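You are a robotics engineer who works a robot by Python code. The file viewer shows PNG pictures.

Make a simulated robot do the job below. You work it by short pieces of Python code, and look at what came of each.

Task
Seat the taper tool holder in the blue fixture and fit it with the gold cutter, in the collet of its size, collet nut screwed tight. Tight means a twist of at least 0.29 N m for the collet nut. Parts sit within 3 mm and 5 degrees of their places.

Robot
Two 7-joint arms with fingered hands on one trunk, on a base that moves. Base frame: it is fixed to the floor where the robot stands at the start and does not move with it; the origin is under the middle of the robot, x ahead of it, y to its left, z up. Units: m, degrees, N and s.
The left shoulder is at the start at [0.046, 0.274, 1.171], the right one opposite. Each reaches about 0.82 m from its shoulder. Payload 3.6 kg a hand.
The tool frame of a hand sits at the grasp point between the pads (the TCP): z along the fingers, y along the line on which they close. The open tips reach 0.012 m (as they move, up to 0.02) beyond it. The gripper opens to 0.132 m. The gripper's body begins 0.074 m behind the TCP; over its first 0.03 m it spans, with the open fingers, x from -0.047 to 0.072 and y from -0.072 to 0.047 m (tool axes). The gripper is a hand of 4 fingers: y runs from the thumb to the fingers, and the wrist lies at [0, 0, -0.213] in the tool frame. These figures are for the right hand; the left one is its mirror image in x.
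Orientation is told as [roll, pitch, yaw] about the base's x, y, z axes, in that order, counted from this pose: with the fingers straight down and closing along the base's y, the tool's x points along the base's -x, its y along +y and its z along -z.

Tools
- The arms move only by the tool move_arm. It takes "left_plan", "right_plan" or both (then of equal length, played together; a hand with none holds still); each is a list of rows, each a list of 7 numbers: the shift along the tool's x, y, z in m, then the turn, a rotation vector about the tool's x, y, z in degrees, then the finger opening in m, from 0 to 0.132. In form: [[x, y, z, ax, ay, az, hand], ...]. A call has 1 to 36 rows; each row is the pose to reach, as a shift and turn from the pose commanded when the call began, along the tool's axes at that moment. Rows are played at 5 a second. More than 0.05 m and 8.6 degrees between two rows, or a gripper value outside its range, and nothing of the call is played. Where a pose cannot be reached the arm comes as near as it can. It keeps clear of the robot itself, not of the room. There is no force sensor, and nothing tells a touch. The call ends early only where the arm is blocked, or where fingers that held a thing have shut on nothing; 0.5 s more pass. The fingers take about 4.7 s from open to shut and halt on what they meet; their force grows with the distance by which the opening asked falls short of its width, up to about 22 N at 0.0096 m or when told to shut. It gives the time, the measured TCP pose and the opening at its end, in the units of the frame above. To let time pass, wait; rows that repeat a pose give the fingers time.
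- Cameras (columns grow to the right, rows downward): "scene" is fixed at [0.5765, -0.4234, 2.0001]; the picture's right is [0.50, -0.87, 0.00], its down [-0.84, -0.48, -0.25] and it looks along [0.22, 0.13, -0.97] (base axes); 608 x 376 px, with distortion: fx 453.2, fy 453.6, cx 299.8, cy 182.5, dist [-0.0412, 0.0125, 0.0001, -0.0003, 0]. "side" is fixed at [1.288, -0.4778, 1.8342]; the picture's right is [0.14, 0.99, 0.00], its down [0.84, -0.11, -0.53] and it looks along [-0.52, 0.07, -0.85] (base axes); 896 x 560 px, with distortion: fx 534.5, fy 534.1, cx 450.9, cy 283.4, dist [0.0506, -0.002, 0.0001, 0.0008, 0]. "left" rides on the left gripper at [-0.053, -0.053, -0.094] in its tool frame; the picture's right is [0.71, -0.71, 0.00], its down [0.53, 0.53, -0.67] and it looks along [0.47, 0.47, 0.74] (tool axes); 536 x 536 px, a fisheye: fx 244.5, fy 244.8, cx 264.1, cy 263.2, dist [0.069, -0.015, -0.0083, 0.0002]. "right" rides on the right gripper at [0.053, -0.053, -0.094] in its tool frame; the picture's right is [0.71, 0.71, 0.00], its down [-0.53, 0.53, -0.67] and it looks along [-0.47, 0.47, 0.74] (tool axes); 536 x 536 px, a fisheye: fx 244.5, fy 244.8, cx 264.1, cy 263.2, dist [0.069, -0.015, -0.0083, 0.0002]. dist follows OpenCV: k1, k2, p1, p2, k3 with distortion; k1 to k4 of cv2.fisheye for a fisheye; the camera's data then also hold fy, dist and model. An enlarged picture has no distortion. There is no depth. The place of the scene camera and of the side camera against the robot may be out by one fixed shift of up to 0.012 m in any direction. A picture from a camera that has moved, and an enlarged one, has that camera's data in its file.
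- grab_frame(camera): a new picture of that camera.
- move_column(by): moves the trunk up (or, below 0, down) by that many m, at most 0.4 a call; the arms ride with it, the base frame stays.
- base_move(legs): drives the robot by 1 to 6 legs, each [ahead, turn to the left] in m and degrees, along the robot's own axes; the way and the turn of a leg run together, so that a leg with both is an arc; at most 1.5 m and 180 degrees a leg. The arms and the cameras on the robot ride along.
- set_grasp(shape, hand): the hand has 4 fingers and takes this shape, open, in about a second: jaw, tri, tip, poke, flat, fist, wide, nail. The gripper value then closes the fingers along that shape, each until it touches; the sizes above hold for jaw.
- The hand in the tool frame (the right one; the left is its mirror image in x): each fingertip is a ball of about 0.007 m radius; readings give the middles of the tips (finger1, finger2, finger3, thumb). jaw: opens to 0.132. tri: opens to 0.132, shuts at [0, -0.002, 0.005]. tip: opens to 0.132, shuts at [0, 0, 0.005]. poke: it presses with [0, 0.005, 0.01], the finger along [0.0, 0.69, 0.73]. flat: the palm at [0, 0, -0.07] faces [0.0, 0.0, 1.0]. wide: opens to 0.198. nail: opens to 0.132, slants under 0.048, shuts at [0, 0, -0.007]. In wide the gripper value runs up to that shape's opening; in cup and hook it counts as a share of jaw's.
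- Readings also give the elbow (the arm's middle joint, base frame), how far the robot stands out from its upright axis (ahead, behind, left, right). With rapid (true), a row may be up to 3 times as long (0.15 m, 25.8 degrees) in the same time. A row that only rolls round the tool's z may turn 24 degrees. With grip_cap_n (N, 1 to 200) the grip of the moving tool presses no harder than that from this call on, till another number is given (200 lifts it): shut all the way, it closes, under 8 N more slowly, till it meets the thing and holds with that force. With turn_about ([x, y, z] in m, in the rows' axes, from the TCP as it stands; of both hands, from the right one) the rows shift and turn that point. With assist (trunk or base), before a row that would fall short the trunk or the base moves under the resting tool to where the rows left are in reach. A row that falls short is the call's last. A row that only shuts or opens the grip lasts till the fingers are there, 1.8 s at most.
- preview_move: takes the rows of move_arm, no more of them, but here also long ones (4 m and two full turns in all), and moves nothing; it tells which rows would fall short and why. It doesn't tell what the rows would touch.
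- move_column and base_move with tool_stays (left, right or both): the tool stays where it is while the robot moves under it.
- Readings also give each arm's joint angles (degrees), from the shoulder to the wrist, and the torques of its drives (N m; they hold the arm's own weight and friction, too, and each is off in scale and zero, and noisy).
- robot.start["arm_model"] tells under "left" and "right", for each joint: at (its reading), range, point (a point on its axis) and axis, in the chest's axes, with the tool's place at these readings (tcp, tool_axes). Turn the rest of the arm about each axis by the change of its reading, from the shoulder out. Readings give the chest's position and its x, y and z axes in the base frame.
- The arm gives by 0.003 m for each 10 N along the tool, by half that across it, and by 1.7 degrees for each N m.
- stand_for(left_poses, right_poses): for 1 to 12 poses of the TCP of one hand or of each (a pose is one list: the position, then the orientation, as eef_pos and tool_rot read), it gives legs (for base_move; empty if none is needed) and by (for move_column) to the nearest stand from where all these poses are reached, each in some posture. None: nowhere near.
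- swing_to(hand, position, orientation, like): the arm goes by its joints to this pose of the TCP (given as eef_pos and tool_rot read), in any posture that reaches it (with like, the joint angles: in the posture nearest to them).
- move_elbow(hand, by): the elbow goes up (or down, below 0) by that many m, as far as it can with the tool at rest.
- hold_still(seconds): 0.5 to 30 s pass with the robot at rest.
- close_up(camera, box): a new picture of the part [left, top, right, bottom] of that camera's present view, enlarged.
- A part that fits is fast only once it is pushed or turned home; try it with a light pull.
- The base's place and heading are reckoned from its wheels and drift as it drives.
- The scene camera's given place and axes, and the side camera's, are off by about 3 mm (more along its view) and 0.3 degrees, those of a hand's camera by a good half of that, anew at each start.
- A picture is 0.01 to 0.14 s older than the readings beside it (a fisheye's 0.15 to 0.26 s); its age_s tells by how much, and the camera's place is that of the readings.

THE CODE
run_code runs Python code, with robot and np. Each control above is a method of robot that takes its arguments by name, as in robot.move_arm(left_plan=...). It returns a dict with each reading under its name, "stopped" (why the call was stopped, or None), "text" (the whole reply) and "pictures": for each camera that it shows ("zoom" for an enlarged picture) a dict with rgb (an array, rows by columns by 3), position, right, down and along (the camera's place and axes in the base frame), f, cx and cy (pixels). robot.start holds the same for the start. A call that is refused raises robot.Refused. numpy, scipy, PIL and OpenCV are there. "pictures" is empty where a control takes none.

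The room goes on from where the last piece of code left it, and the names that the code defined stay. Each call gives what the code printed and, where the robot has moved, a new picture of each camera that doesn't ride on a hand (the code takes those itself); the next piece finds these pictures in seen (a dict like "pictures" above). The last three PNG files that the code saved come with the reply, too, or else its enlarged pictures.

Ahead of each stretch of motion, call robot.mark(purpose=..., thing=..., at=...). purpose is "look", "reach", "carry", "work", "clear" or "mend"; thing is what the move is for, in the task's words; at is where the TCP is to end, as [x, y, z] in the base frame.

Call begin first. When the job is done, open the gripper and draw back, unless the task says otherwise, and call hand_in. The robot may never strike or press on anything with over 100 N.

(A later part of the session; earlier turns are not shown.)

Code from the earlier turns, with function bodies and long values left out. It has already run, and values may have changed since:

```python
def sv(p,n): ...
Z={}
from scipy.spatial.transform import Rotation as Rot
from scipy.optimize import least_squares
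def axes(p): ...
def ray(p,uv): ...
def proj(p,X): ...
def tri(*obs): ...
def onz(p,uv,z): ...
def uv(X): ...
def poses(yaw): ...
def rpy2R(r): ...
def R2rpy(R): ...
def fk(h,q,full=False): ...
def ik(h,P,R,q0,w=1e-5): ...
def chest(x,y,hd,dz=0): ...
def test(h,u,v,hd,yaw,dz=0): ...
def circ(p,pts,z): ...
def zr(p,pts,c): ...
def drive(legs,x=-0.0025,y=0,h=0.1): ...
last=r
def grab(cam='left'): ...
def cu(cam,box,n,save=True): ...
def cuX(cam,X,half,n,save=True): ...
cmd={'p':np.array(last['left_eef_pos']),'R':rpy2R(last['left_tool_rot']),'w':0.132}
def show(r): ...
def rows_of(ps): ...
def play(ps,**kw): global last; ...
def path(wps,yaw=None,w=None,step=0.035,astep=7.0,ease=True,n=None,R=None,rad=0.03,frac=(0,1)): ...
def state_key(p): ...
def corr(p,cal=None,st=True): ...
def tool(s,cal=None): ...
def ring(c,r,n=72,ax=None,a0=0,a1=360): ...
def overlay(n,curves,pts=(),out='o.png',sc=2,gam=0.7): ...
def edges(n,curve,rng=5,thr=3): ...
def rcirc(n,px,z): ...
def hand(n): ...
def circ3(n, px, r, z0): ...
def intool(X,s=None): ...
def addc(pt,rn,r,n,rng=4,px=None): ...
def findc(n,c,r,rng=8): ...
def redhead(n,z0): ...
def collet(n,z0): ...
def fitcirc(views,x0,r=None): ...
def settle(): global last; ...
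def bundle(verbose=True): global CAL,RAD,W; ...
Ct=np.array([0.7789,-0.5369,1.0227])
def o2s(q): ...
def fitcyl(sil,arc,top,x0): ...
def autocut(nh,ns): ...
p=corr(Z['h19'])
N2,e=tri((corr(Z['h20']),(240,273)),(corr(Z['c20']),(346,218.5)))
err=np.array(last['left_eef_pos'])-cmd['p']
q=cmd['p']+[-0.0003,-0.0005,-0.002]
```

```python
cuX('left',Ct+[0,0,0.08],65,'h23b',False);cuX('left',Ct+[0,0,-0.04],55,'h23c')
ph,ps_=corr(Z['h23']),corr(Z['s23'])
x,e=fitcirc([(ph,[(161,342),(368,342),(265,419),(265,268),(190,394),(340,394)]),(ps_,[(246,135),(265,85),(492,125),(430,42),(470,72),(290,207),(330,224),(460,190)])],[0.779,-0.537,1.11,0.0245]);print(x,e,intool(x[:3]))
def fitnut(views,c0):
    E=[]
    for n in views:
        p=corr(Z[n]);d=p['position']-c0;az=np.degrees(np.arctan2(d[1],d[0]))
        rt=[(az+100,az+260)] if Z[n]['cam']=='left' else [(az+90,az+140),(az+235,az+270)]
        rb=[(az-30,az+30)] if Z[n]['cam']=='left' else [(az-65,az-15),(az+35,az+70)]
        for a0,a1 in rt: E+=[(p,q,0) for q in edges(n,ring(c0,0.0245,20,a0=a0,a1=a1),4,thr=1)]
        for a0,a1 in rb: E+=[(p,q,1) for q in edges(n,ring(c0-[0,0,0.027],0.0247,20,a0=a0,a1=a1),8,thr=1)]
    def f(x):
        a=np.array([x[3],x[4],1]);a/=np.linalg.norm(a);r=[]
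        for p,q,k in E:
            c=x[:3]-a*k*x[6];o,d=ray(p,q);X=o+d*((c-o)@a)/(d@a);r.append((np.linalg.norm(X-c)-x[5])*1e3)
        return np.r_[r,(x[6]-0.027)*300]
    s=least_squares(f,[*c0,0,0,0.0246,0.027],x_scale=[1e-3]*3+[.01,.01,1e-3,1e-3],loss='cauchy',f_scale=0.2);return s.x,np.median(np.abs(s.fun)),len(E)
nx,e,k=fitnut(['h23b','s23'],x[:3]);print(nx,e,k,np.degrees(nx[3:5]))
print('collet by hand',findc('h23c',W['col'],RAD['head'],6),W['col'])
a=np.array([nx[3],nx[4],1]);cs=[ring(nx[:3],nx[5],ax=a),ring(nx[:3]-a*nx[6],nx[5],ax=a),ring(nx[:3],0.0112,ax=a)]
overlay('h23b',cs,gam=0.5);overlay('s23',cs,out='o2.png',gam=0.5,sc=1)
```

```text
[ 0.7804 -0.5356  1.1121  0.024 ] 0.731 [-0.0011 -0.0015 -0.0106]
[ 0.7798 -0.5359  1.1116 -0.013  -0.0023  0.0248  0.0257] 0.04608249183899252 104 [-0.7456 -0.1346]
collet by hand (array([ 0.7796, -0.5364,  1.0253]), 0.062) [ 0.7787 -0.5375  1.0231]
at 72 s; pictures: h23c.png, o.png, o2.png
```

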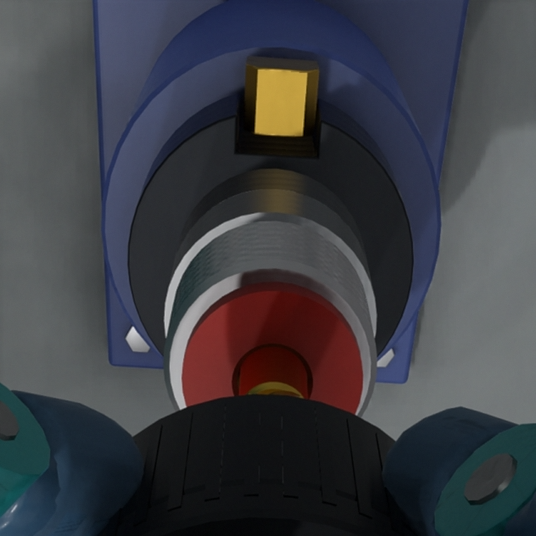

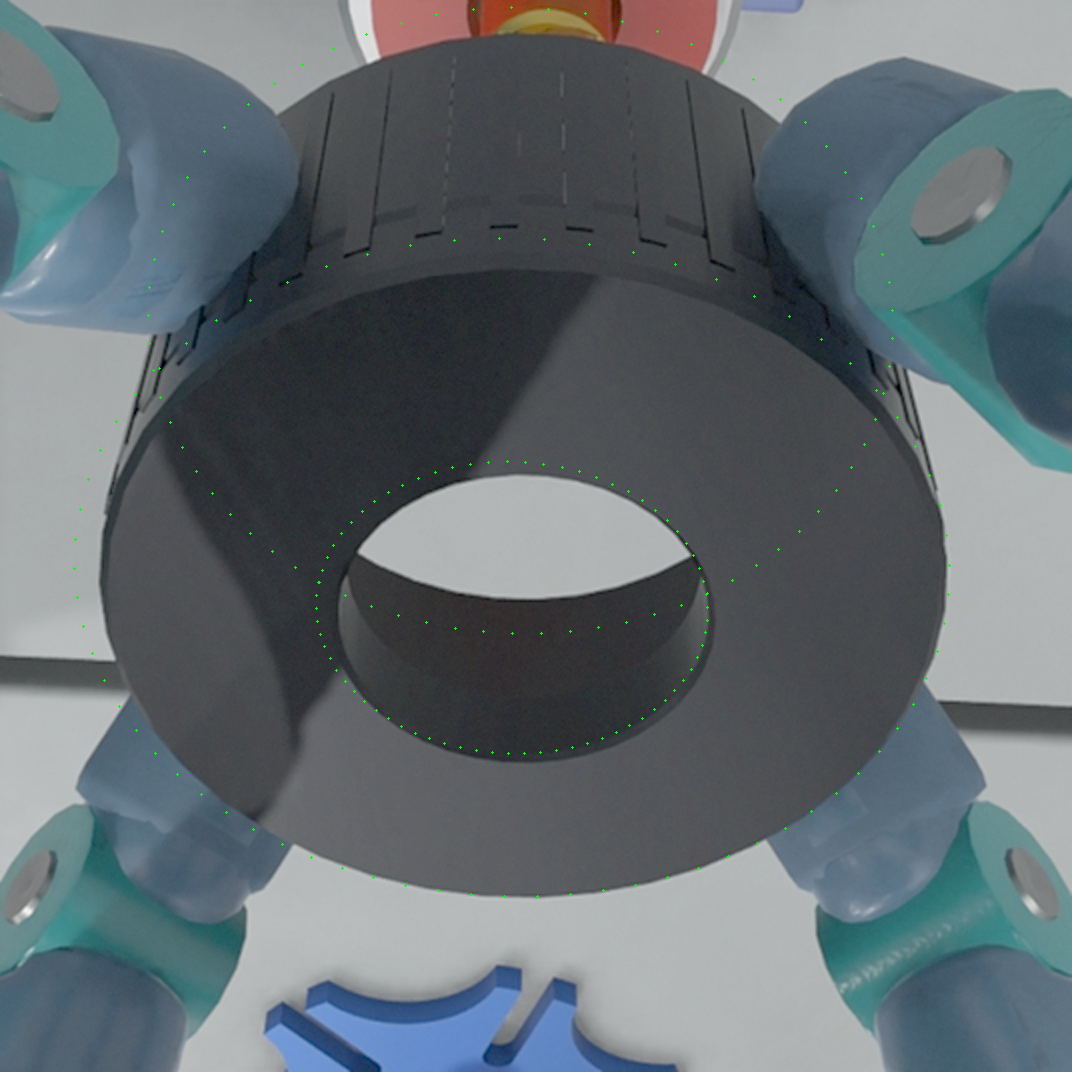

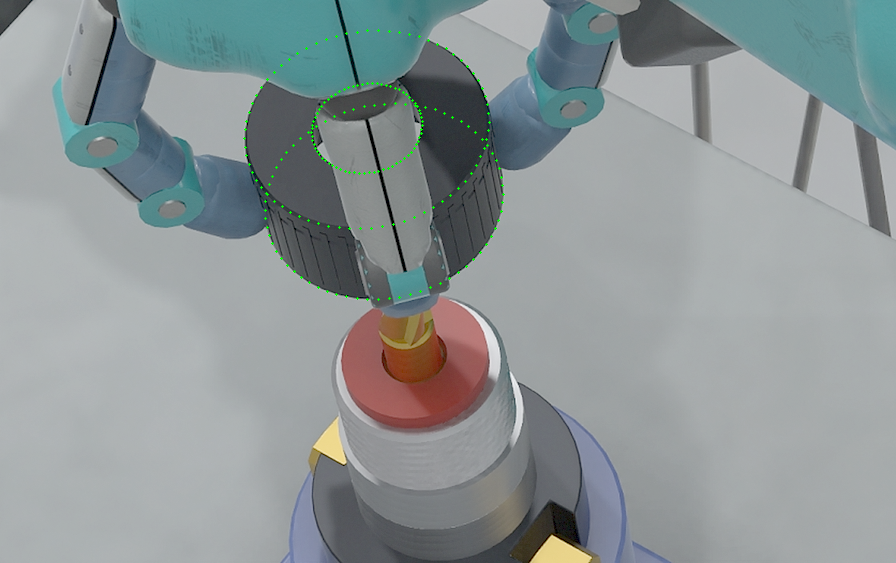

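```python
c,e=circ3('h23b',np.array([(339,617),(716,612),(527,474),(527,762)])/2-0.25,0.0112,1.11);print(c,intool(c))
c,e=circ3('h23b',np.array([(104,575),(942,570),(527,897),(527,270)])/2-0.25,0.0243,1.11);print(c,intool(c));nt=intool(c)
c,e=circ3('h22',[(155,247),(384,247),(270,337),(270,167)],0.0243,0.887);print(c,intool(c,Z['h22']['state']))
play(path([[0.779,-0.5388,1.085],[0.779,-0.5388,1.038]],step=0.011,rad=0.005));settle()
cuX('left',Ct+[0,0,0.0],100,'h24',False);cuX('side',Ct+[0,0,0.0],35,'s24',False)
P,R=tool(last);c=P+R@nt;print(c)
c0=np.array([0.779,-0.5372,c[2]]);cs=[ring(c0,0.0243),ring(c0-[0,0,0.026],0.0248),ring(c0,0.0112),ring(W['fixtop'],0.0393)]
overlay('h24',cs,gam=0.5);overlay('s24',cs,out='o2.png',gam=0.5,sc=2)
```

```text
[ 0.7788 -0.5388  1.109 ] [ 0.0017  0.0005 -0.0075]
[ 0.7791 -0.538   1.1101] [ 0.001   0.0001 -0.0086]
[ 1.0567 -0.6878  0.8876] [-0.0001 -0.0016 -0.0095]
t 74.4 stopped None pos [0.7788, -0.5371, 1.0392] rot [0.2, 0.0, 100.1] w 0.0462
  cmd [ 0.779  -0.5388  1.038 ] [  0.   0. 100.] err mm [-0.2  1.7  1.2]
  tips [[-0.0296, 0.0007, 0.0039], [-0.0002, 0.0284, 0.0043], [0.0267, -0.0002, 0.0039], [-0.0001, -0.0277, 0.0045]]
  q [108.9, 54.3, -85.4, 118.3, -68.6, 79.3, 150.9] tau [10.61, 3.61, 4.89, 0.16, -0.15, 0.04, 0.29] chest [0.4816, -0.3062, 1.1434]
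  TEXT ["left joints allow a turn about the tool's z of: [330.0, -20.0]"]
t 74.9 stopped None pos [0.7788, -0.537, 1.039] rot [0.2, 0.0, 100.1] w 0.0462
  cmd [ 0.779  -0.5388  1.038 ] [  0.   0. 100.] err mm [-0.2  1.8  1. ]
  tips [[-0.0296, 0.0007, 0.0039], [-0.0002, 0.0284, 0.0043], [0.0267, -0.0002, 0.0039], [-0.0001, -0.0277, 0.0045]]
  q [108.9, 54.3, -85.5, 118.3, -68.6, 79.3, 150.9] tau [11.07, 4.15, 5.15, -0.13, -0.06, 0.14, 0.23] chest [0.4816, -0.3062, 1.1434]
[ 0.7789 -0.538   1.0476]
at 75 s; pictures: scene, side, o.png, o2.png
```

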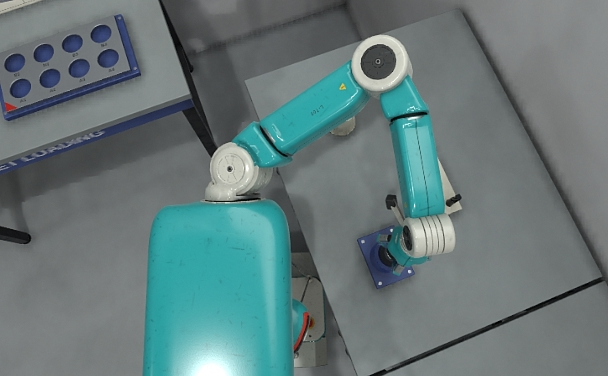

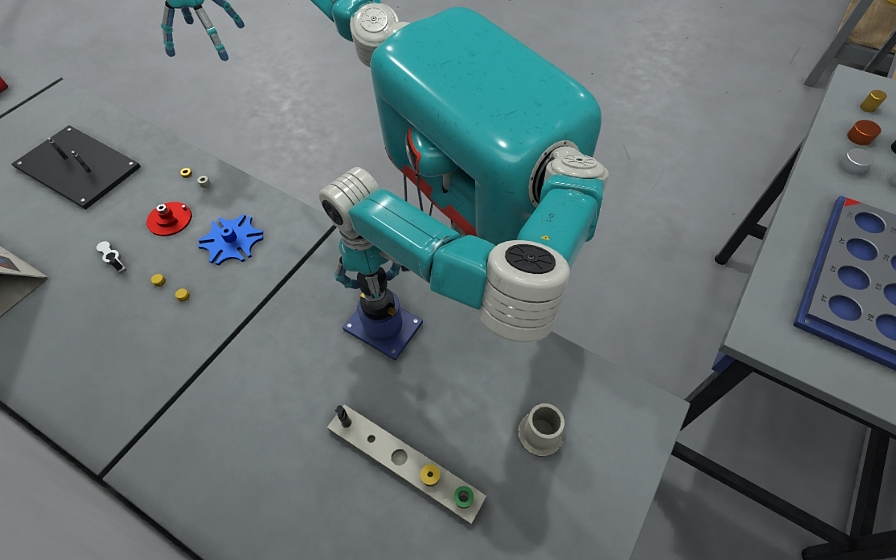

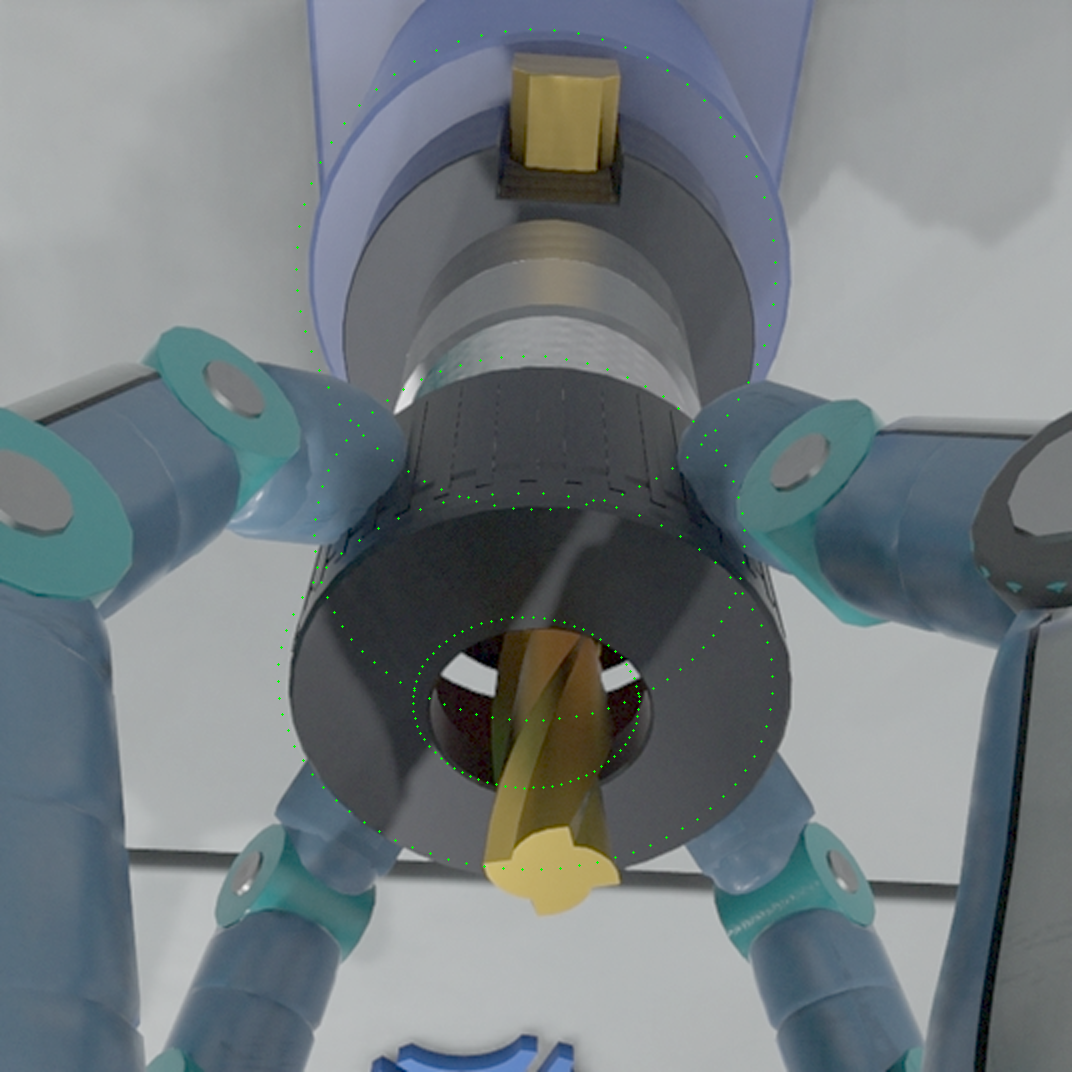

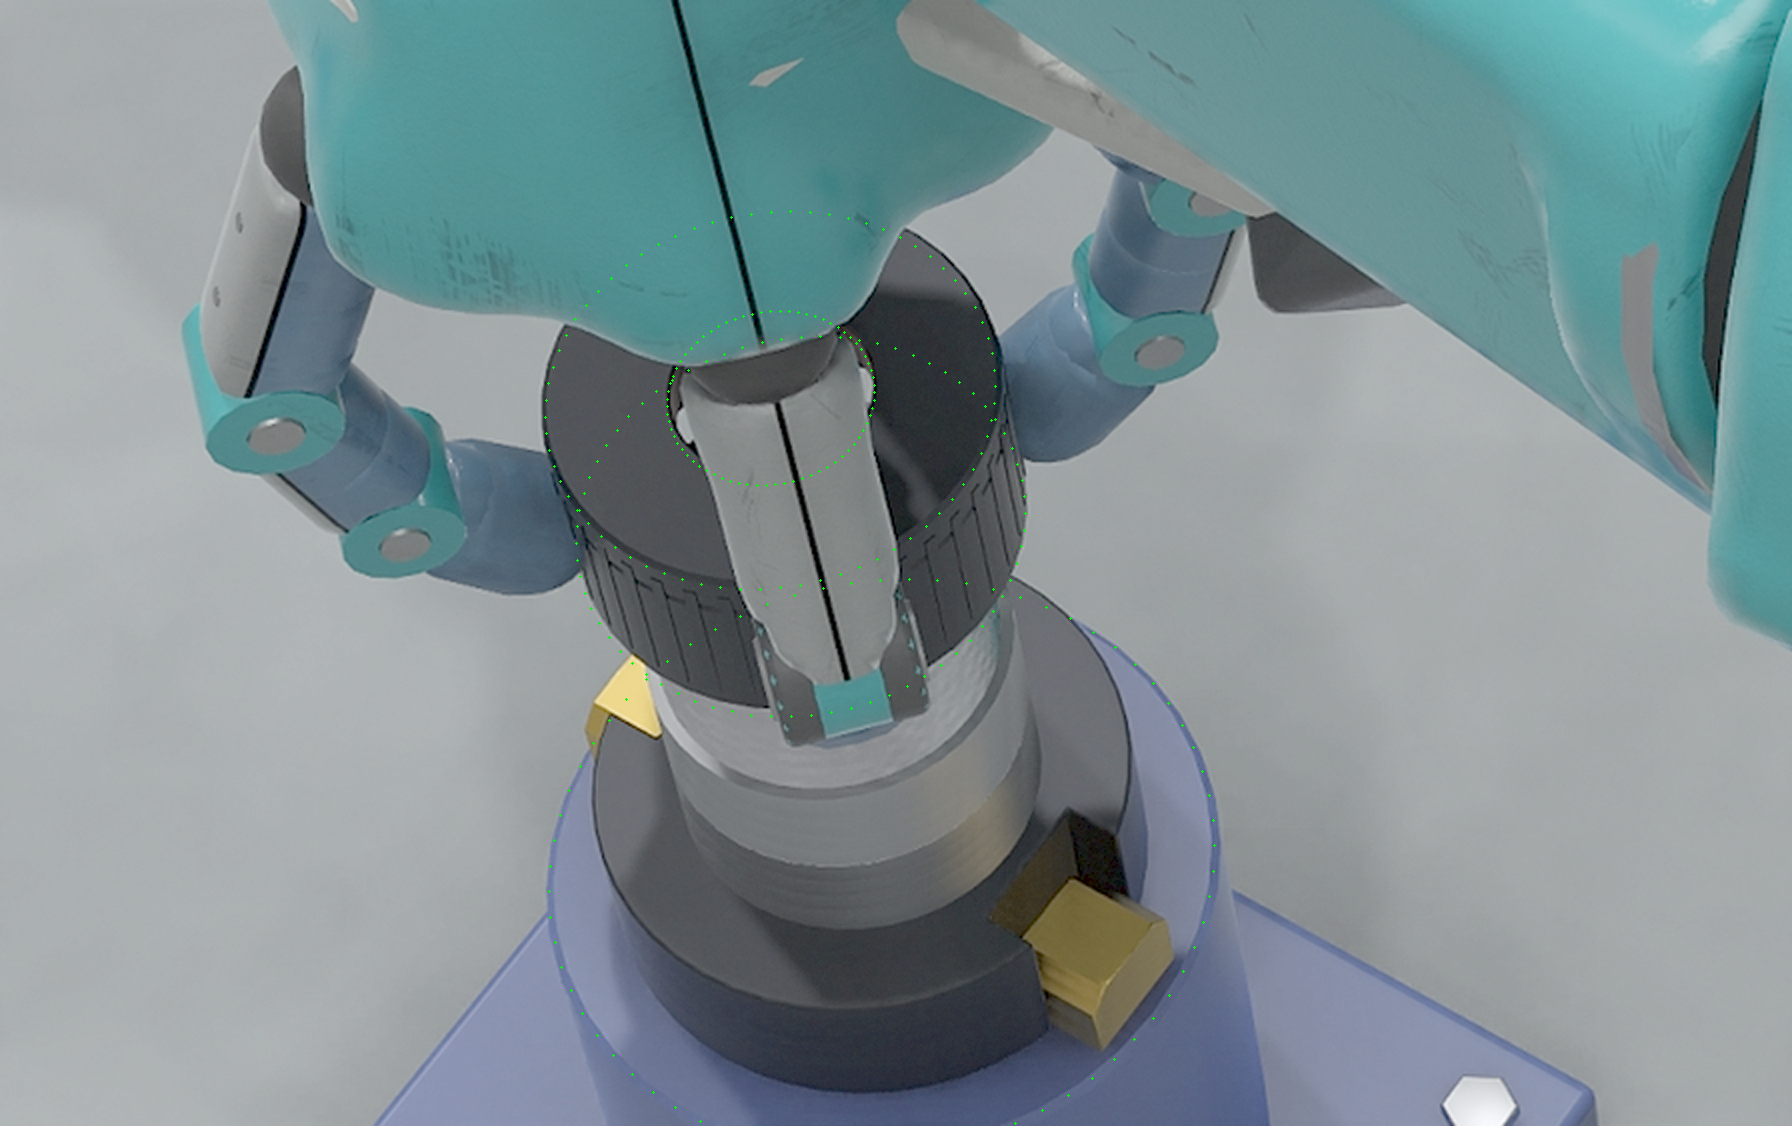

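```python
robot.mark(purpose='work',thing='collet nut',at=[0.778,-0.5373,1.03])
play(path([[0.7782,-0.5388,1.030]],step=0.003))
if last['left_eef_pos'][2]-cmd['p'][2]<0.0022:
    play(path([[0.7782,-0.5388,1.026]],step=0.003))
cuX('left',Ct+[0,0,0.0],100,'h25');cuX('side',Ct+[0,0,0.0],35,'s25')
```

```text
t 76.2 stopped None pos [0.7778, -0.5382, 1.0318] rot [0.1, 0.0, 100.1] w 0.0471
  cmd [ 0.7782 -0.5388  1.03  ] [  0.   0. 100.] err mm [-0.4  0.6  1.8]
  tips [[-0.0296, 0.0007, 0.0039], [-0.0002, 0.0284, 0.0043], [0.0267, -0.0002, 0.0039], [-0.0001, -0.0277, 0.0045]]
  q [108.3, 53.9, -85.9, 118.6, -69.6, 78.7, 151.5] tau [11.28, 3.55, 5.38, 0.14, 0.11, -0.15, 0.21] chest [0.4817, -0.3062, 1.1434]
  TEXT ["left joints allow a turn about the tool's z of: [330.0, -20.0]"]
t 77.1 stopped None pos [0.7786, -0.5379, 1.0276] rot [0.1, 0.0, 100.1] w 0.0471
  cmd [ 0.7782 -0.5388  1.026 ] [  0.   0. 100.] err mm [0.4 0.9 1.6]
  tips [[-0.0296, 0.0007, 0.0039], [-0.0002, 0.0284, 0.0043], [0.0267, -0.0002, 0.0039], [-0.0001, -0.0277, 0.0045]]
  q [107.8, 53.8, -86.2, 118.9, -70.2, 78.3, 151.6] tau [10.76, 4.09, 5.1, 0.3, 0.03, 0.05, 0.22] chest [0.4816, -0.3062, 1.1434]
  TEXT ["left joints allow a turn about the tool's z of: [330.0, -20.0]"]
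at 77 s; pictures: scene, side, h25.png, s25.png
```

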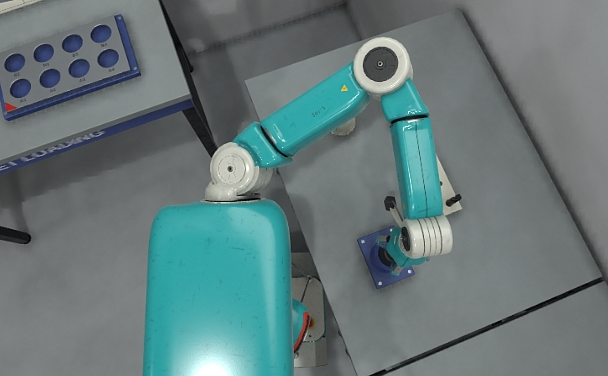

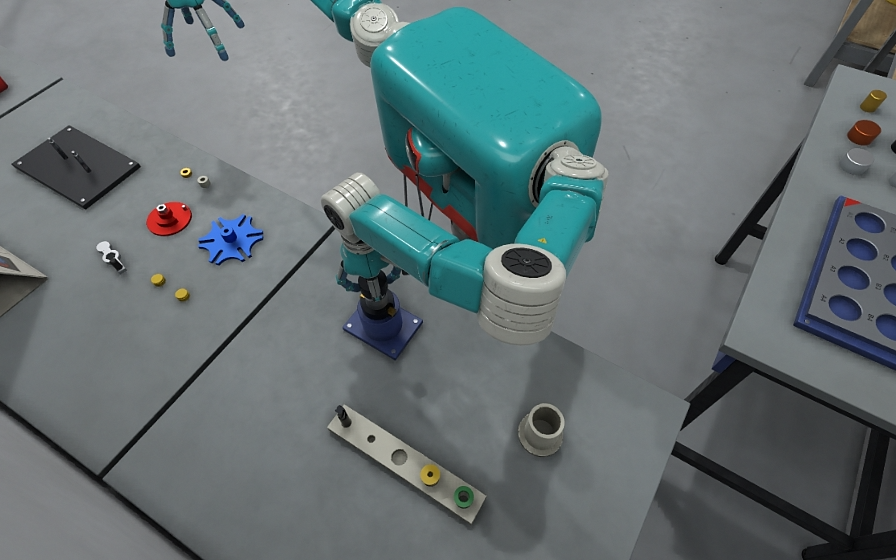

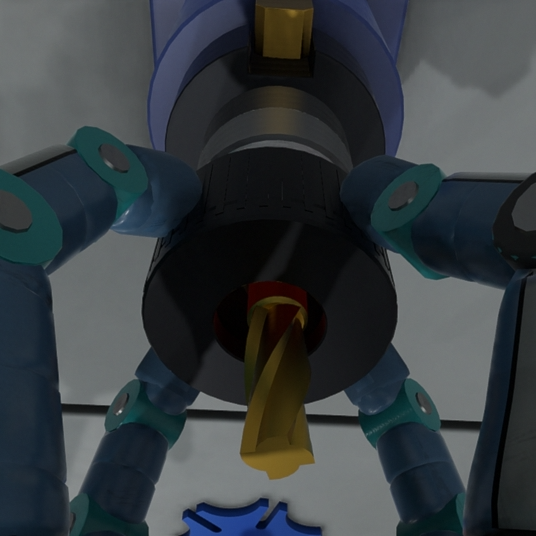

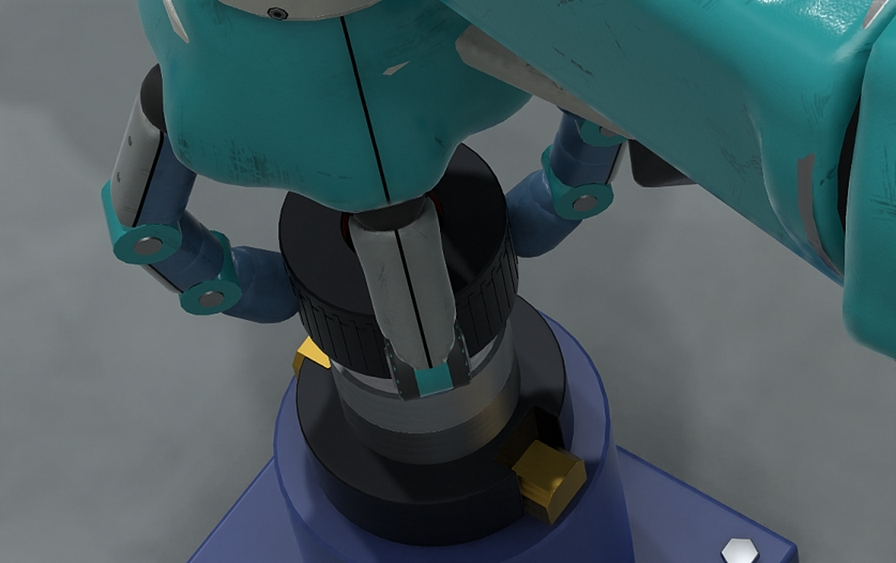

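```python
play(path([[0.7782,-0.5386,1.021]],step=0.003))
cuX('left',Ct+[0,0,0.0],100,'h26');cuX('side',Ct+[0,0,0.0],35,'s26')
def nutz(n,z0):
    p=corr(Z[n]);c=np.array([0.779,-0.5372,z0]);px=np.vstack([edges(n,ring(c,0.0245,15,a0=a0,a1=a1),7,thr=1).reshape(-1,2) for a0,a1 in[(115,150),(250,270)]])
    s=least_squares(lambda x:[(np.linalg.norm(onz(p,q,x[0])[:2]-[0.779,x[1]])-0.0247)*1e3 for q in px],[z0,-0.5372],loss='cauchy',f_scale=0.15,x_scale=1e-3);return s.x,np.median(np.abs(s.fun)).round(2)
for n in ['s24','s25','s26']: print(n,nutz(n,Z[n]['state']['left_eef_pos'][2]+0.009))
```

```text
t 78.2 stopped None pos [0.7782, -0.538, 1.025] rot [0.1, 0.1, 100.1] w 0.0478
  cmd [ 0.7782 -0.5386  1.021 ] [  0.   0. 100.] err mm [0.  0.6 4. ]
  tips [[-0.0296, 0.0007, 0.0039], [-0.0002, 0.0284, 0.0043], [0.0267, -0.0002, 0.0039], [-0.0001, -0.0277, 0.0045]]
  q [107.5, 53.7, -86.4, 118.9, -70.7, 78.0, 151.8] tau [9.64, 1.94, 4.14, 0.96, 0.19, -0.54, 0.25] chest [0.4819, -0.3058, 1.1449]
  TEXT ["left joints allow a turn about the tool's z of: [330.0, -20.0]"]
s24 (array([ 1.0494, -0.5369]), np.float64(0.03))
s25 (array([ 1.0387, -0.5369]), np.float64(0.04))
s26 (array([ 1.0354, -0.5371]), np.float64(0.04))
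at 78 s; pictures: scene, side, h26.png, s26.png
```

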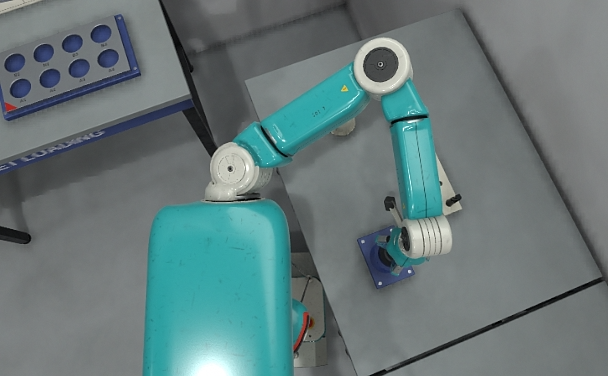

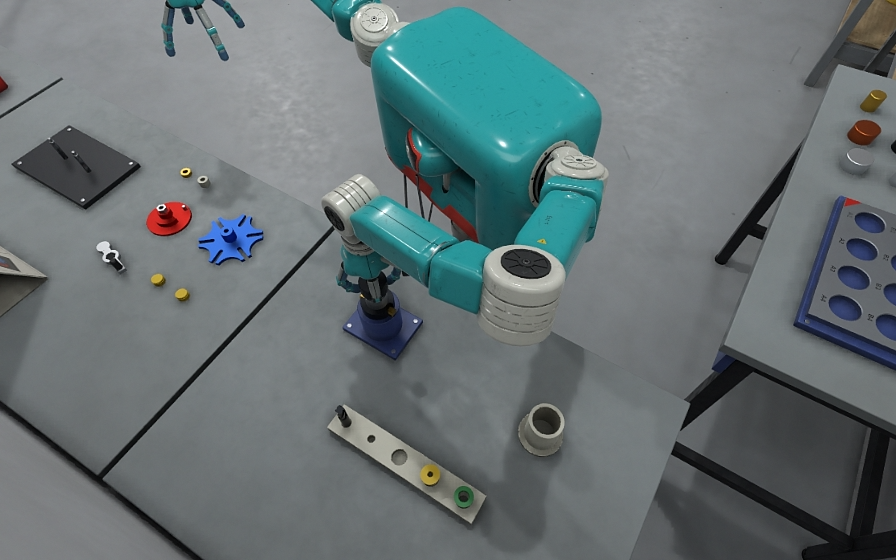

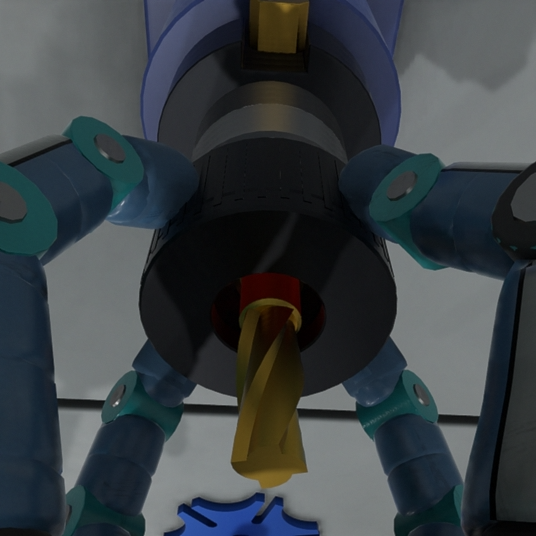

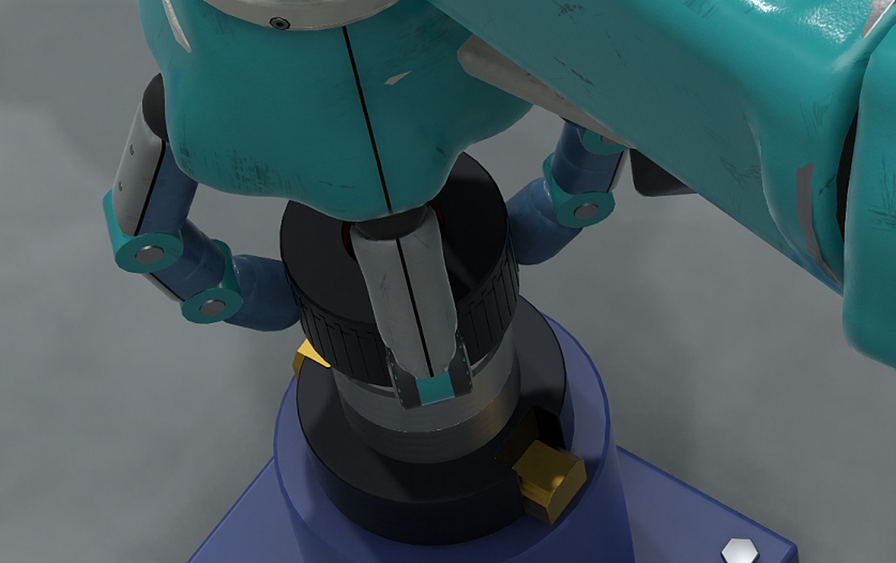

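```python
def roll(deg,per=21,w=None):
    n=int(np.ceil(abs(deg)/per));wt=np.ones(n+1);wt[0]=wt[-1]=0.5
    if n<3: wt=np.ones(n)
    t=np.cumsum(wt)/wt.sum()
    return [(cmd['p'],cmd['R']@Rot.from_euler('z',deg*x,degrees=True).as_matrix(),cmd['w'] if w is None else w) for x in t]
robot.mark(purpose='work',thing='collet nut',at=[0.7782,-0.538,1.023])
print(robot.preview_move(left_plan=[[float(x) for x in r] for r in [[0,0,0,0,0,a,0.034] for a in np.linspace(20,318,16)]])['text'])
def turn(deg,per=21,pre=(),post=(),w=None,**kw):
    global last
    ps=roll(deg,per,w);n=len(ps);wt=np.ones(n)
    if n>=4: wt[0]=wt[-1]=0.5
    t=np.cumsum(wt)/wt.sum();ww=ps[-1][2]
    rows=[[0,0,0,0,0,0,x] for x in pre]+[[0,0,0,0,0,float(deg*x),ww] for x in t]+[[0,0,0,0,0,float(deg),x] for x in post]
    last=robot.move_arm(left_plan=rows,**kw);cmd.update(R=ps[-1][1],w=rows[-1][6]);show(last)
    print([l for l in last['text'].split('\n') if not any(l.startswith(s) for s in('time','left_','right_','trunk','robot x','stands','chest'))])
turn(318,per=18)
cuX('left',Ct+[0,0,0.0],100,'h27');cuX('side',Ct+[0,0,0.0],35,'s27');print(nutz('s27',1.034))
```

```text
every row is in reach
left fingertips at the last pose, as now bent (base frame): [[0.755, -0.52, 1.018], [0.761, -0.56, 1.018], [0.8, -0.554, 1.018], [0.796, -0.516, 1.018]]
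t 82.5 stopped None pos [0.7789, -0.5365, 1.0228] rot [-0.1, 0.1, 142.0] w 0.0479
  cmd [ 0.7782 -0.5386  1.021 ] [  0.   0. 142.] err mm [0.7 2.1 1.8]
  tips [[-0.0285, 0.0005, 0.0042], [-0.0002, 0.0284, 0.0043], [0.0273, -0.0002, 0.0038], [-0.0001, -0.0277, 0.0045]]
  q [87.2, 48.5, -61.5, 118.7, -80.2, 97.7, -161.3] tau [10.62, 3.09, 5.05, 1.43, 0.14, -0.36, 0.18] chest [0.4812, -0.306, 1.1433]
["left joints allow a turn about the tool's z of: [10.0, -340.0]"]
(array([ 1.0329, -0.536 ]), np.float64(0.14))
at 83 s; pictures: scene, side, h27.png, s27.png
```

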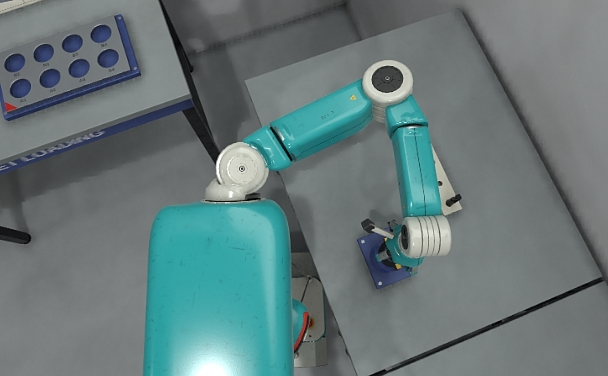

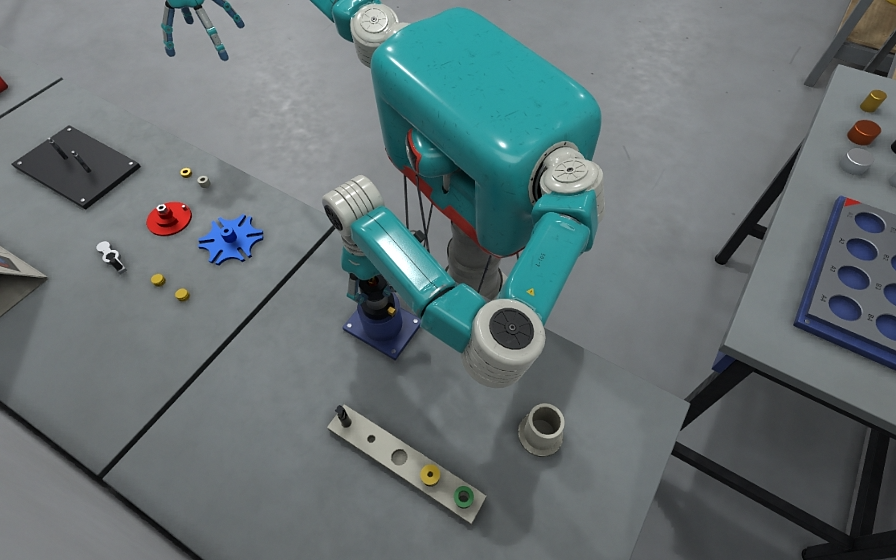

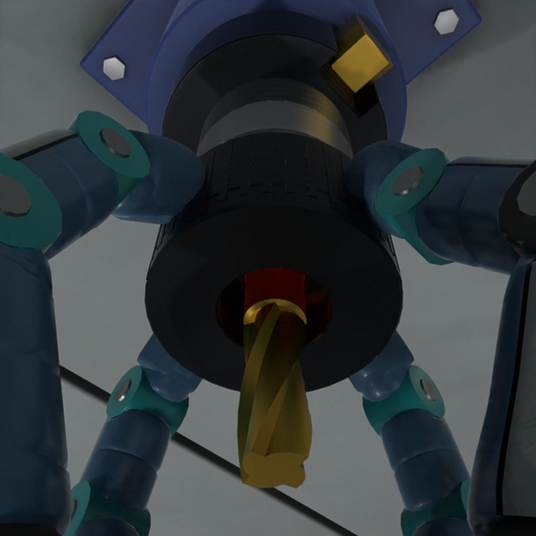

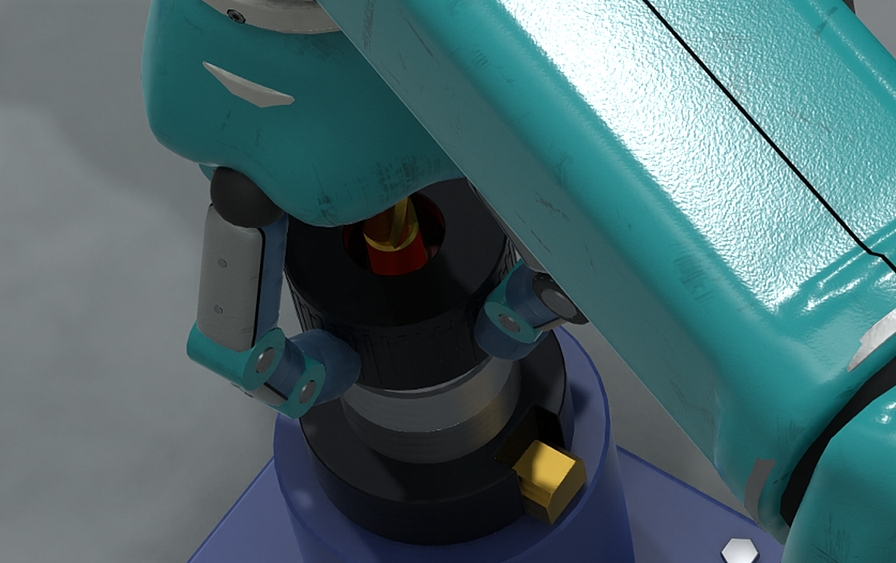

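```python
def nutb(n,z0,arcs=((-10,35),)):
    p=corr(Z[n]);c=np.array([0.779,-0.5372,z0]);px=np.vstack([edges(n,ring(c,0.0248,20,a0=a0,a1=a1),5,thr=1).reshape(-1,2) for a0,a1 in arcs])
    s=least_squares(lambda x:[(np.linalg.norm(onz(p,q,x[0])[:2]-c[:2])-0.0248)*1e3 for q in px],[z0],loss='cauchy',f_scale=0.15,x_scale=1e-3);return s.x,np.median(np.abs(s.fun)).round(2)
print(nutb('s26',1.0095,((-25,-5),(35,50))),nutb('s27',1.007))
def turn(deg,dz=0,per=20,w=None,post=(),**kw):
    global last
    n=int(np.ceil(abs(deg)/per));wt=np.ones(n+1) if n>=3 else np.ones(n)
    if n>=3: wt[0]=wt[-1]=0.5
    t=np.cumsum(wt)/wt.sum();ww=cmd['w'] if w is None else w
    rows=[[0,0,float(dz*x),0,0,float(deg*x),ww] for x in t]+[[0,0,float(dz),0,0,float(deg),x] for x in post]
    last=robot.move_arm(left_plan=rows,**kw)
    cmd.update(p=cmd['p']+cmd['R']@np.array([0,0,dz]),R=cmd['R']@Rot.from_euler('z',deg,degrees=True).as_matrix(),w=rows[-1][6]);show(last)
    print([l for l in last['text'].split('\n') if not any(l.startswith(s) for s in('time','left_','right_','trunk','robot x','stands','chest'))])
def letgo(w=0.066):
    play([(cmd['p'],cmd['R'],w)])
    if last['left_width']<0.056: settle()
robot.mark(purpose='work',thing='collet nut',at=[0.7782,-0.538,1.021])
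letgo()
turn(-318,per=23)
cuX('side',Ct+[0,0,0.0],35,'s28',False);print(nutz('s28',1.033));cuX('left',Ct+[0,0,0.0],100,'h28')
play([(cmd['p'],cmd['R'],0.034)])
```

```text
(array([1.009]), np.float64(0.06)) (array([1.0077]), np.float64(0.03))
t 83.9 stopped None pos [0.7779, -0.5387, 1.0224] rot [-0.1, 0.1, 142.1] w 0.0647
  cmd [ 0.7782 -0.5386  1.021 ] [  0.   0. 142.] err mm [-0.3 -0.1  1.4]
  tips [[-0.0381, -0.0007, 0.0043], [-0.0002, 0.0388, 0.0063], [0.0383, 0.0002, 0.0047], [0.0, -0.0403, 0.0055]]
  q [87.1, 48.3, -61.7, 118.7, -80.3, 97.5, -161.0] tau [11.26, 4.97, 4.88, 1.13, -0.04, 0.11, 0.26] chest [0.481, -0.3061, 1.1433]
  TEXT ["left joints allow a turn about the tool's z of: [10.0, -340.0]"]
t 87.3 stopped None pos [0.7775, -0.5384, 1.0228] rot [0.2, 0.0, 100.2] w 0.0653
  cmd [ 0.7782 -0.5386  1.021 ] [  0.   0. 100.] err mm [-0.7  0.2  1.8]
  tips [[-0.0402, 0.0004, 0.0049], [-0.0002, 0.0388, 0.0063], [0.0388, -0.0005, 0.0061], [0.0, -0.0403, 0.0055]]
  q [107.7, 53.7, -86.6, 119.1, -70.6, 77.6, 151.9] tau [10.92, 3.94, 4.39, 0.06, -0.02, 0.14, 0.26] chest [0.481, -0.306, 1.1436]
["left joints allow a turn about the tool's z of: [330.0, -20.0]"]
(array([ 1.0341, -0.5371]), np.float64(0.04))
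t 88.7 stopped None pos [0.7784, -0.5379, 1.0208] rot [0.1, -0.1, 100.1] w 0.0468
  cmd [ 0.7782 -0.5386  1.021 ] [  0.   0. 100.] err mm [ 0.2  0.7 -0.2]
  tips [[-0.0292, 0.0004, 0.0045], [-0.0001, 0.0284, 0.0048], [0.028, 0.0, 0.0051], [-0.0002, -0.0295, 0.0047]]
  q [107.6, 53.7, -86.7, 119.1, -70.7, 77.6, 151.8] tau [11.68, 3.59, 5.6, 0.32, 0.05, -0.09, 0.19] chest [0.4812, -0.3062, 1.1436]
  TEXT ["left joints allow a turn about the tool's z of: [330.0, -20.0]"]
at 89 s; pictures: scene, side, h28.png
```

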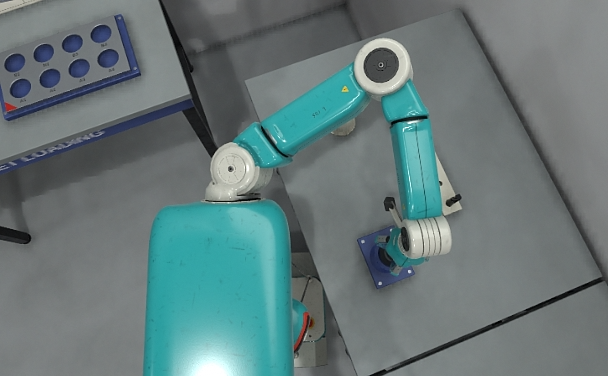

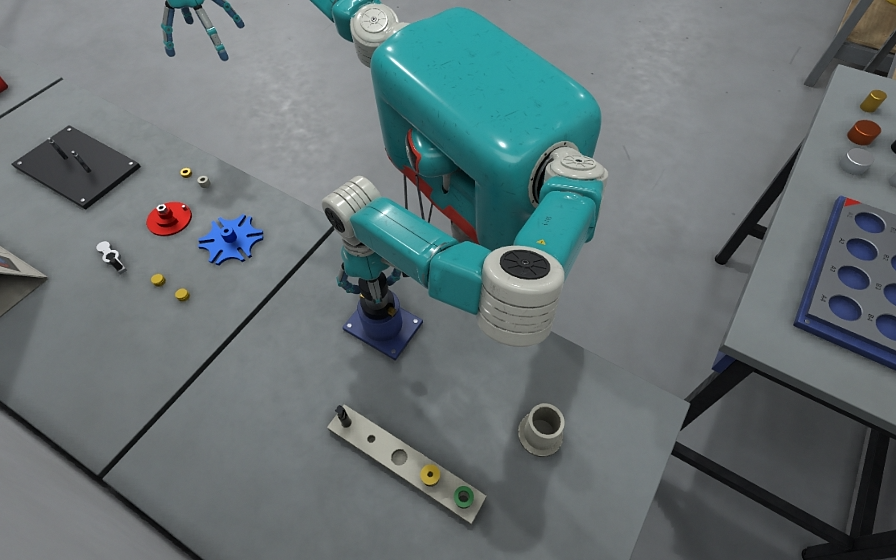

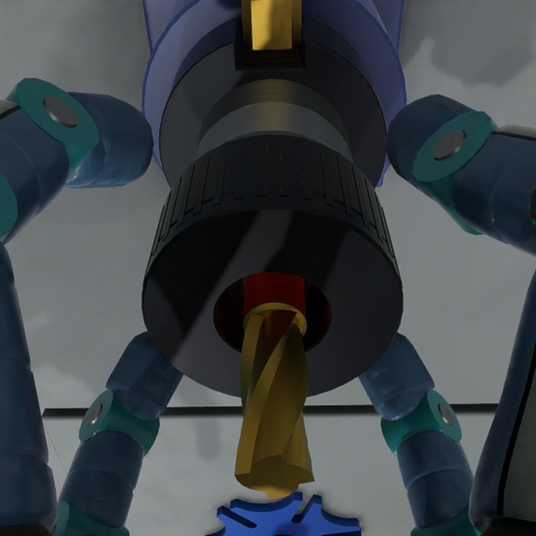

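```python
try: turn(318,dz=0.0015,per=20)
except robot.Refused as ex: print(ex);turn(318,per=20)
cuX('left',Ct+[0,0,0.0],100,'h29');cuX('side',Ct+[0,0,0.0],35,'s29');print(nutb('s29',1.0064))
```

```text
t 92.6 stopped None pos [0.7781, -0.538, 1.0198] rot [0.2, -0.2, 142.0] w 0.0464
  cmd [ 0.7782 -0.5386  1.0195] [  0.   0. 142.] err mm [-0.1  0.6  0.3]
  tips [[-0.0292, 0.0004, 0.0045], [-0.0001, 0.0284, 0.0048], [0.028, 0.0, 0.0051], [-0.0002, -0.0295, 0.0047]]
  q [87.0, 48.4, -61.7, 118.8, -80.4, 97.3, -161.2] tau [12.34, 4.73, 6.34, 1.56, 0.47, 0.11, 0.26] chest [0.4822, -0.3062, 1.143]
["left joints allow a turn about the tool's z of: [10.0, -340.0]"]
(array([1.0069]), np.float64(0.13))
at 93 s; pictures: scene, side, h29.png, s29.png
```

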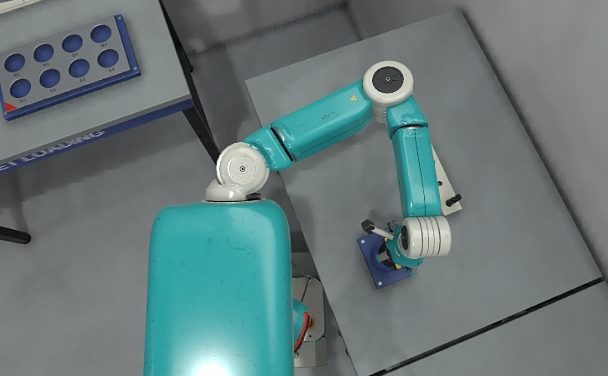

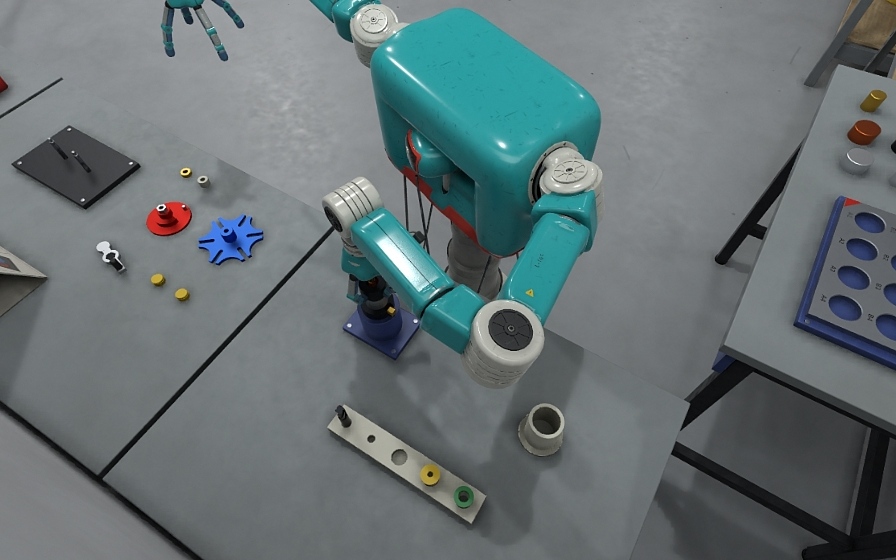

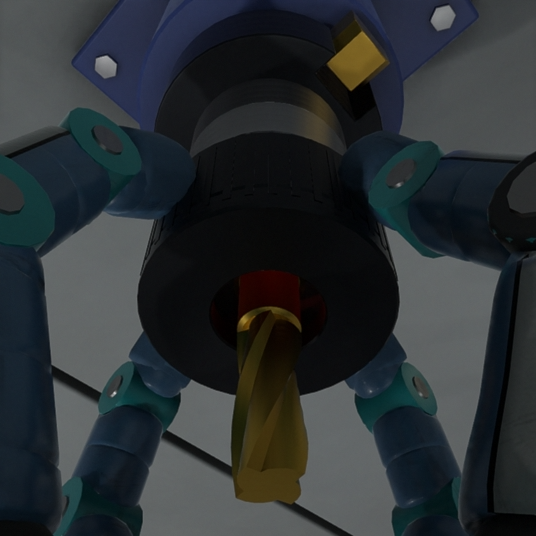

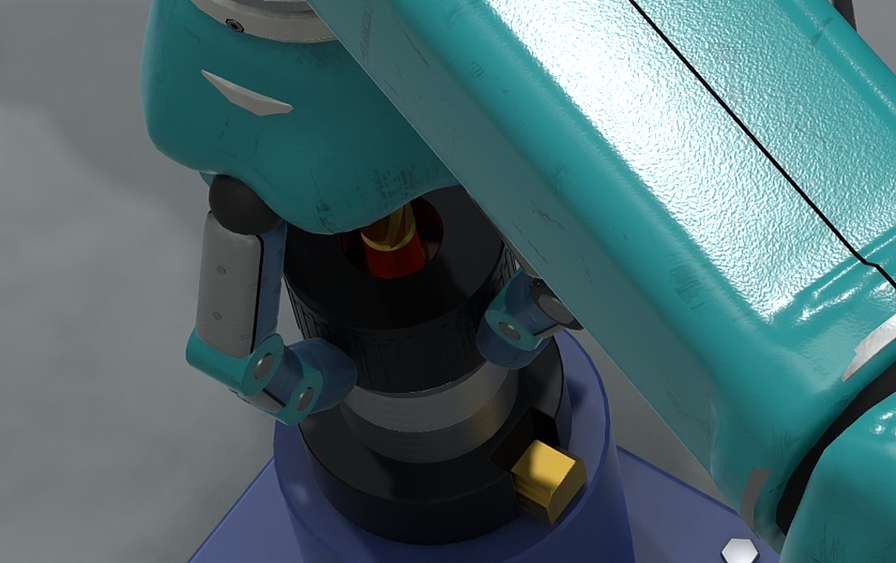

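```python
k=30
def stroke(deg=318,back=318,up=0.001):
    global k
    robot.mark(purpose='work',thing='collet nut',at=[float(x) for x in cmd['p']-[0,0,0.0015]])
    letgo();turn(-back,dz=-up,per=23)
    cuX('side',Ct+[0,0,0.0],35,f's{k}',False);print('NUT TOP',nutz(f's{k}',cmd['p'][2]+0.012));cuX('left',Ct+[0,0,0.0],100,f'h{k}');k+=1
    play([(cmd['p'],cmd['R'],0.034)])
    cuX('left',Ct+[0,0,0.0],100,f'h{k}a',False)
    turn(deg,dz=0.003,per=20)
    cuX('left',Ct+[0,0,0.0],100,f'h{k}');cuX('side',Ct+[0,0,0.0],35,f's{k}');print('NUT BOTTOM',nutb(f's{k}',cmd['p'][2]-0.0125));k+=1
stroke()
```

```text
t 94.3 stopped None pos [0.7781, -0.5377, 1.0202] rot [0.0, 0.0, 142.2] w 0.0661
  cmd [ 0.7782 -0.5386  1.0195] [  0.   0. 142.] err mm [-0.1  0.9  0.7]
  tips [[-0.04, 0.0004, 0.0053], [-0.0001, 0.0393, 0.0058], [0.0392, -0.0006, 0.0053], [-0.0005, -0.0386, 0.0051]]
  q [87.0, 48.4, -61.7, 118.7, -80.4, 97.3, -161.1] tau [10.74, 4.03, 4.78, 1.02, -0.1, 0.06, 0.22] chest [0.4822, -0.3063, 1.1428]
  TEXT ["left joints allow a turn about the tool's z of: [10.0, -340.0]"]
t 97.7 stopped None pos [0.7793, -0.5387, 1.0206] rot [0.0, 0.1, 100.0] w 0.0661
  cmd [ 0.7782 -0.5386  1.0205] [  0.   0. 100.] err mm [ 1.1 -0.1  0.1]
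  tips [[-0.04, 0.0004, 0.0053], [-0.0001, 0.0393, 0.0058], [0.0392, -0.0006, 0.0053], [-0.0005, -0.0386, 0.0051]]
  q [106.3, 53.6, -85.3, 119.2, -71.6, 78.5, 152.3] tau [11.12, 4.04, 4.61, 0.32, 0.03, 0.17, 0.27] chest [0.4805, -0.3061, 1.1436]
["left joints allow a turn about the tool's z of: [330.0, -20.0]"]
NUT TOP (array([ 1.033 , -0.5377]), np.float64(0.04))
t 98.9 stopped None pos [0.7774, -0.538, 1.0197] rot [0.2, 0.1, 99.9] w 0.0473
  cmd [ 0.7782 -0.5386  1.0205] [  0.   0. 100.] err mm [-0.8  0.6 -0.8]
  tips [[-0.0291, 0.0001, 0.0042], [-0.0001, 0.0277, 0.0043], [0.0274, 0.0007, 0.004], [0.0006, -0.0292, 0.0042]]
  q [106.2, 53.6, -85.3, 119.2, -71.6, 78.6, 152.1] tau [11.02, 3.75, 5.13, 0.11, 0.02, 0.15, 0.27] chest [0.4806, -0.3062, 1.1436]
  TEXT ["left joints allow a turn about the tool's z of: [330.0, -20.0]"]
t 102.8 stopped None pos [0.7791, -0.5384, 1.0192] rot [0.2, -0.2, 141.6] w 0.0469
  cmd [ 0.7782 -0.5386  1.0175] [  0.   0. 142.] err mm [0.9 0.2 1.7]
  tips [[-0.0284, -0.0008, 0.0041], [-0.0001, 0.0277, 0.0043], [0.0274, 0.0007, 0.004], [-0.0006, -0.0279, 0.0041]]
  q [86.6, 48.4, -61.8, 118.8, -80.7, 97.1, -161.7] tau [10.07, 3.52, 4.25, 1.48, -0.02, 0.02, 0.18] chest [0.4805, -0.306, 1.1435]
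["left joints allow a turn about the tool's z of: [10.0, -340.0]"]
NUT BOTTOM (array([1.0044]), np.float64(0.21))
at 103 s; pictures: scene, side, h30.png, h31.png, s31.png
```

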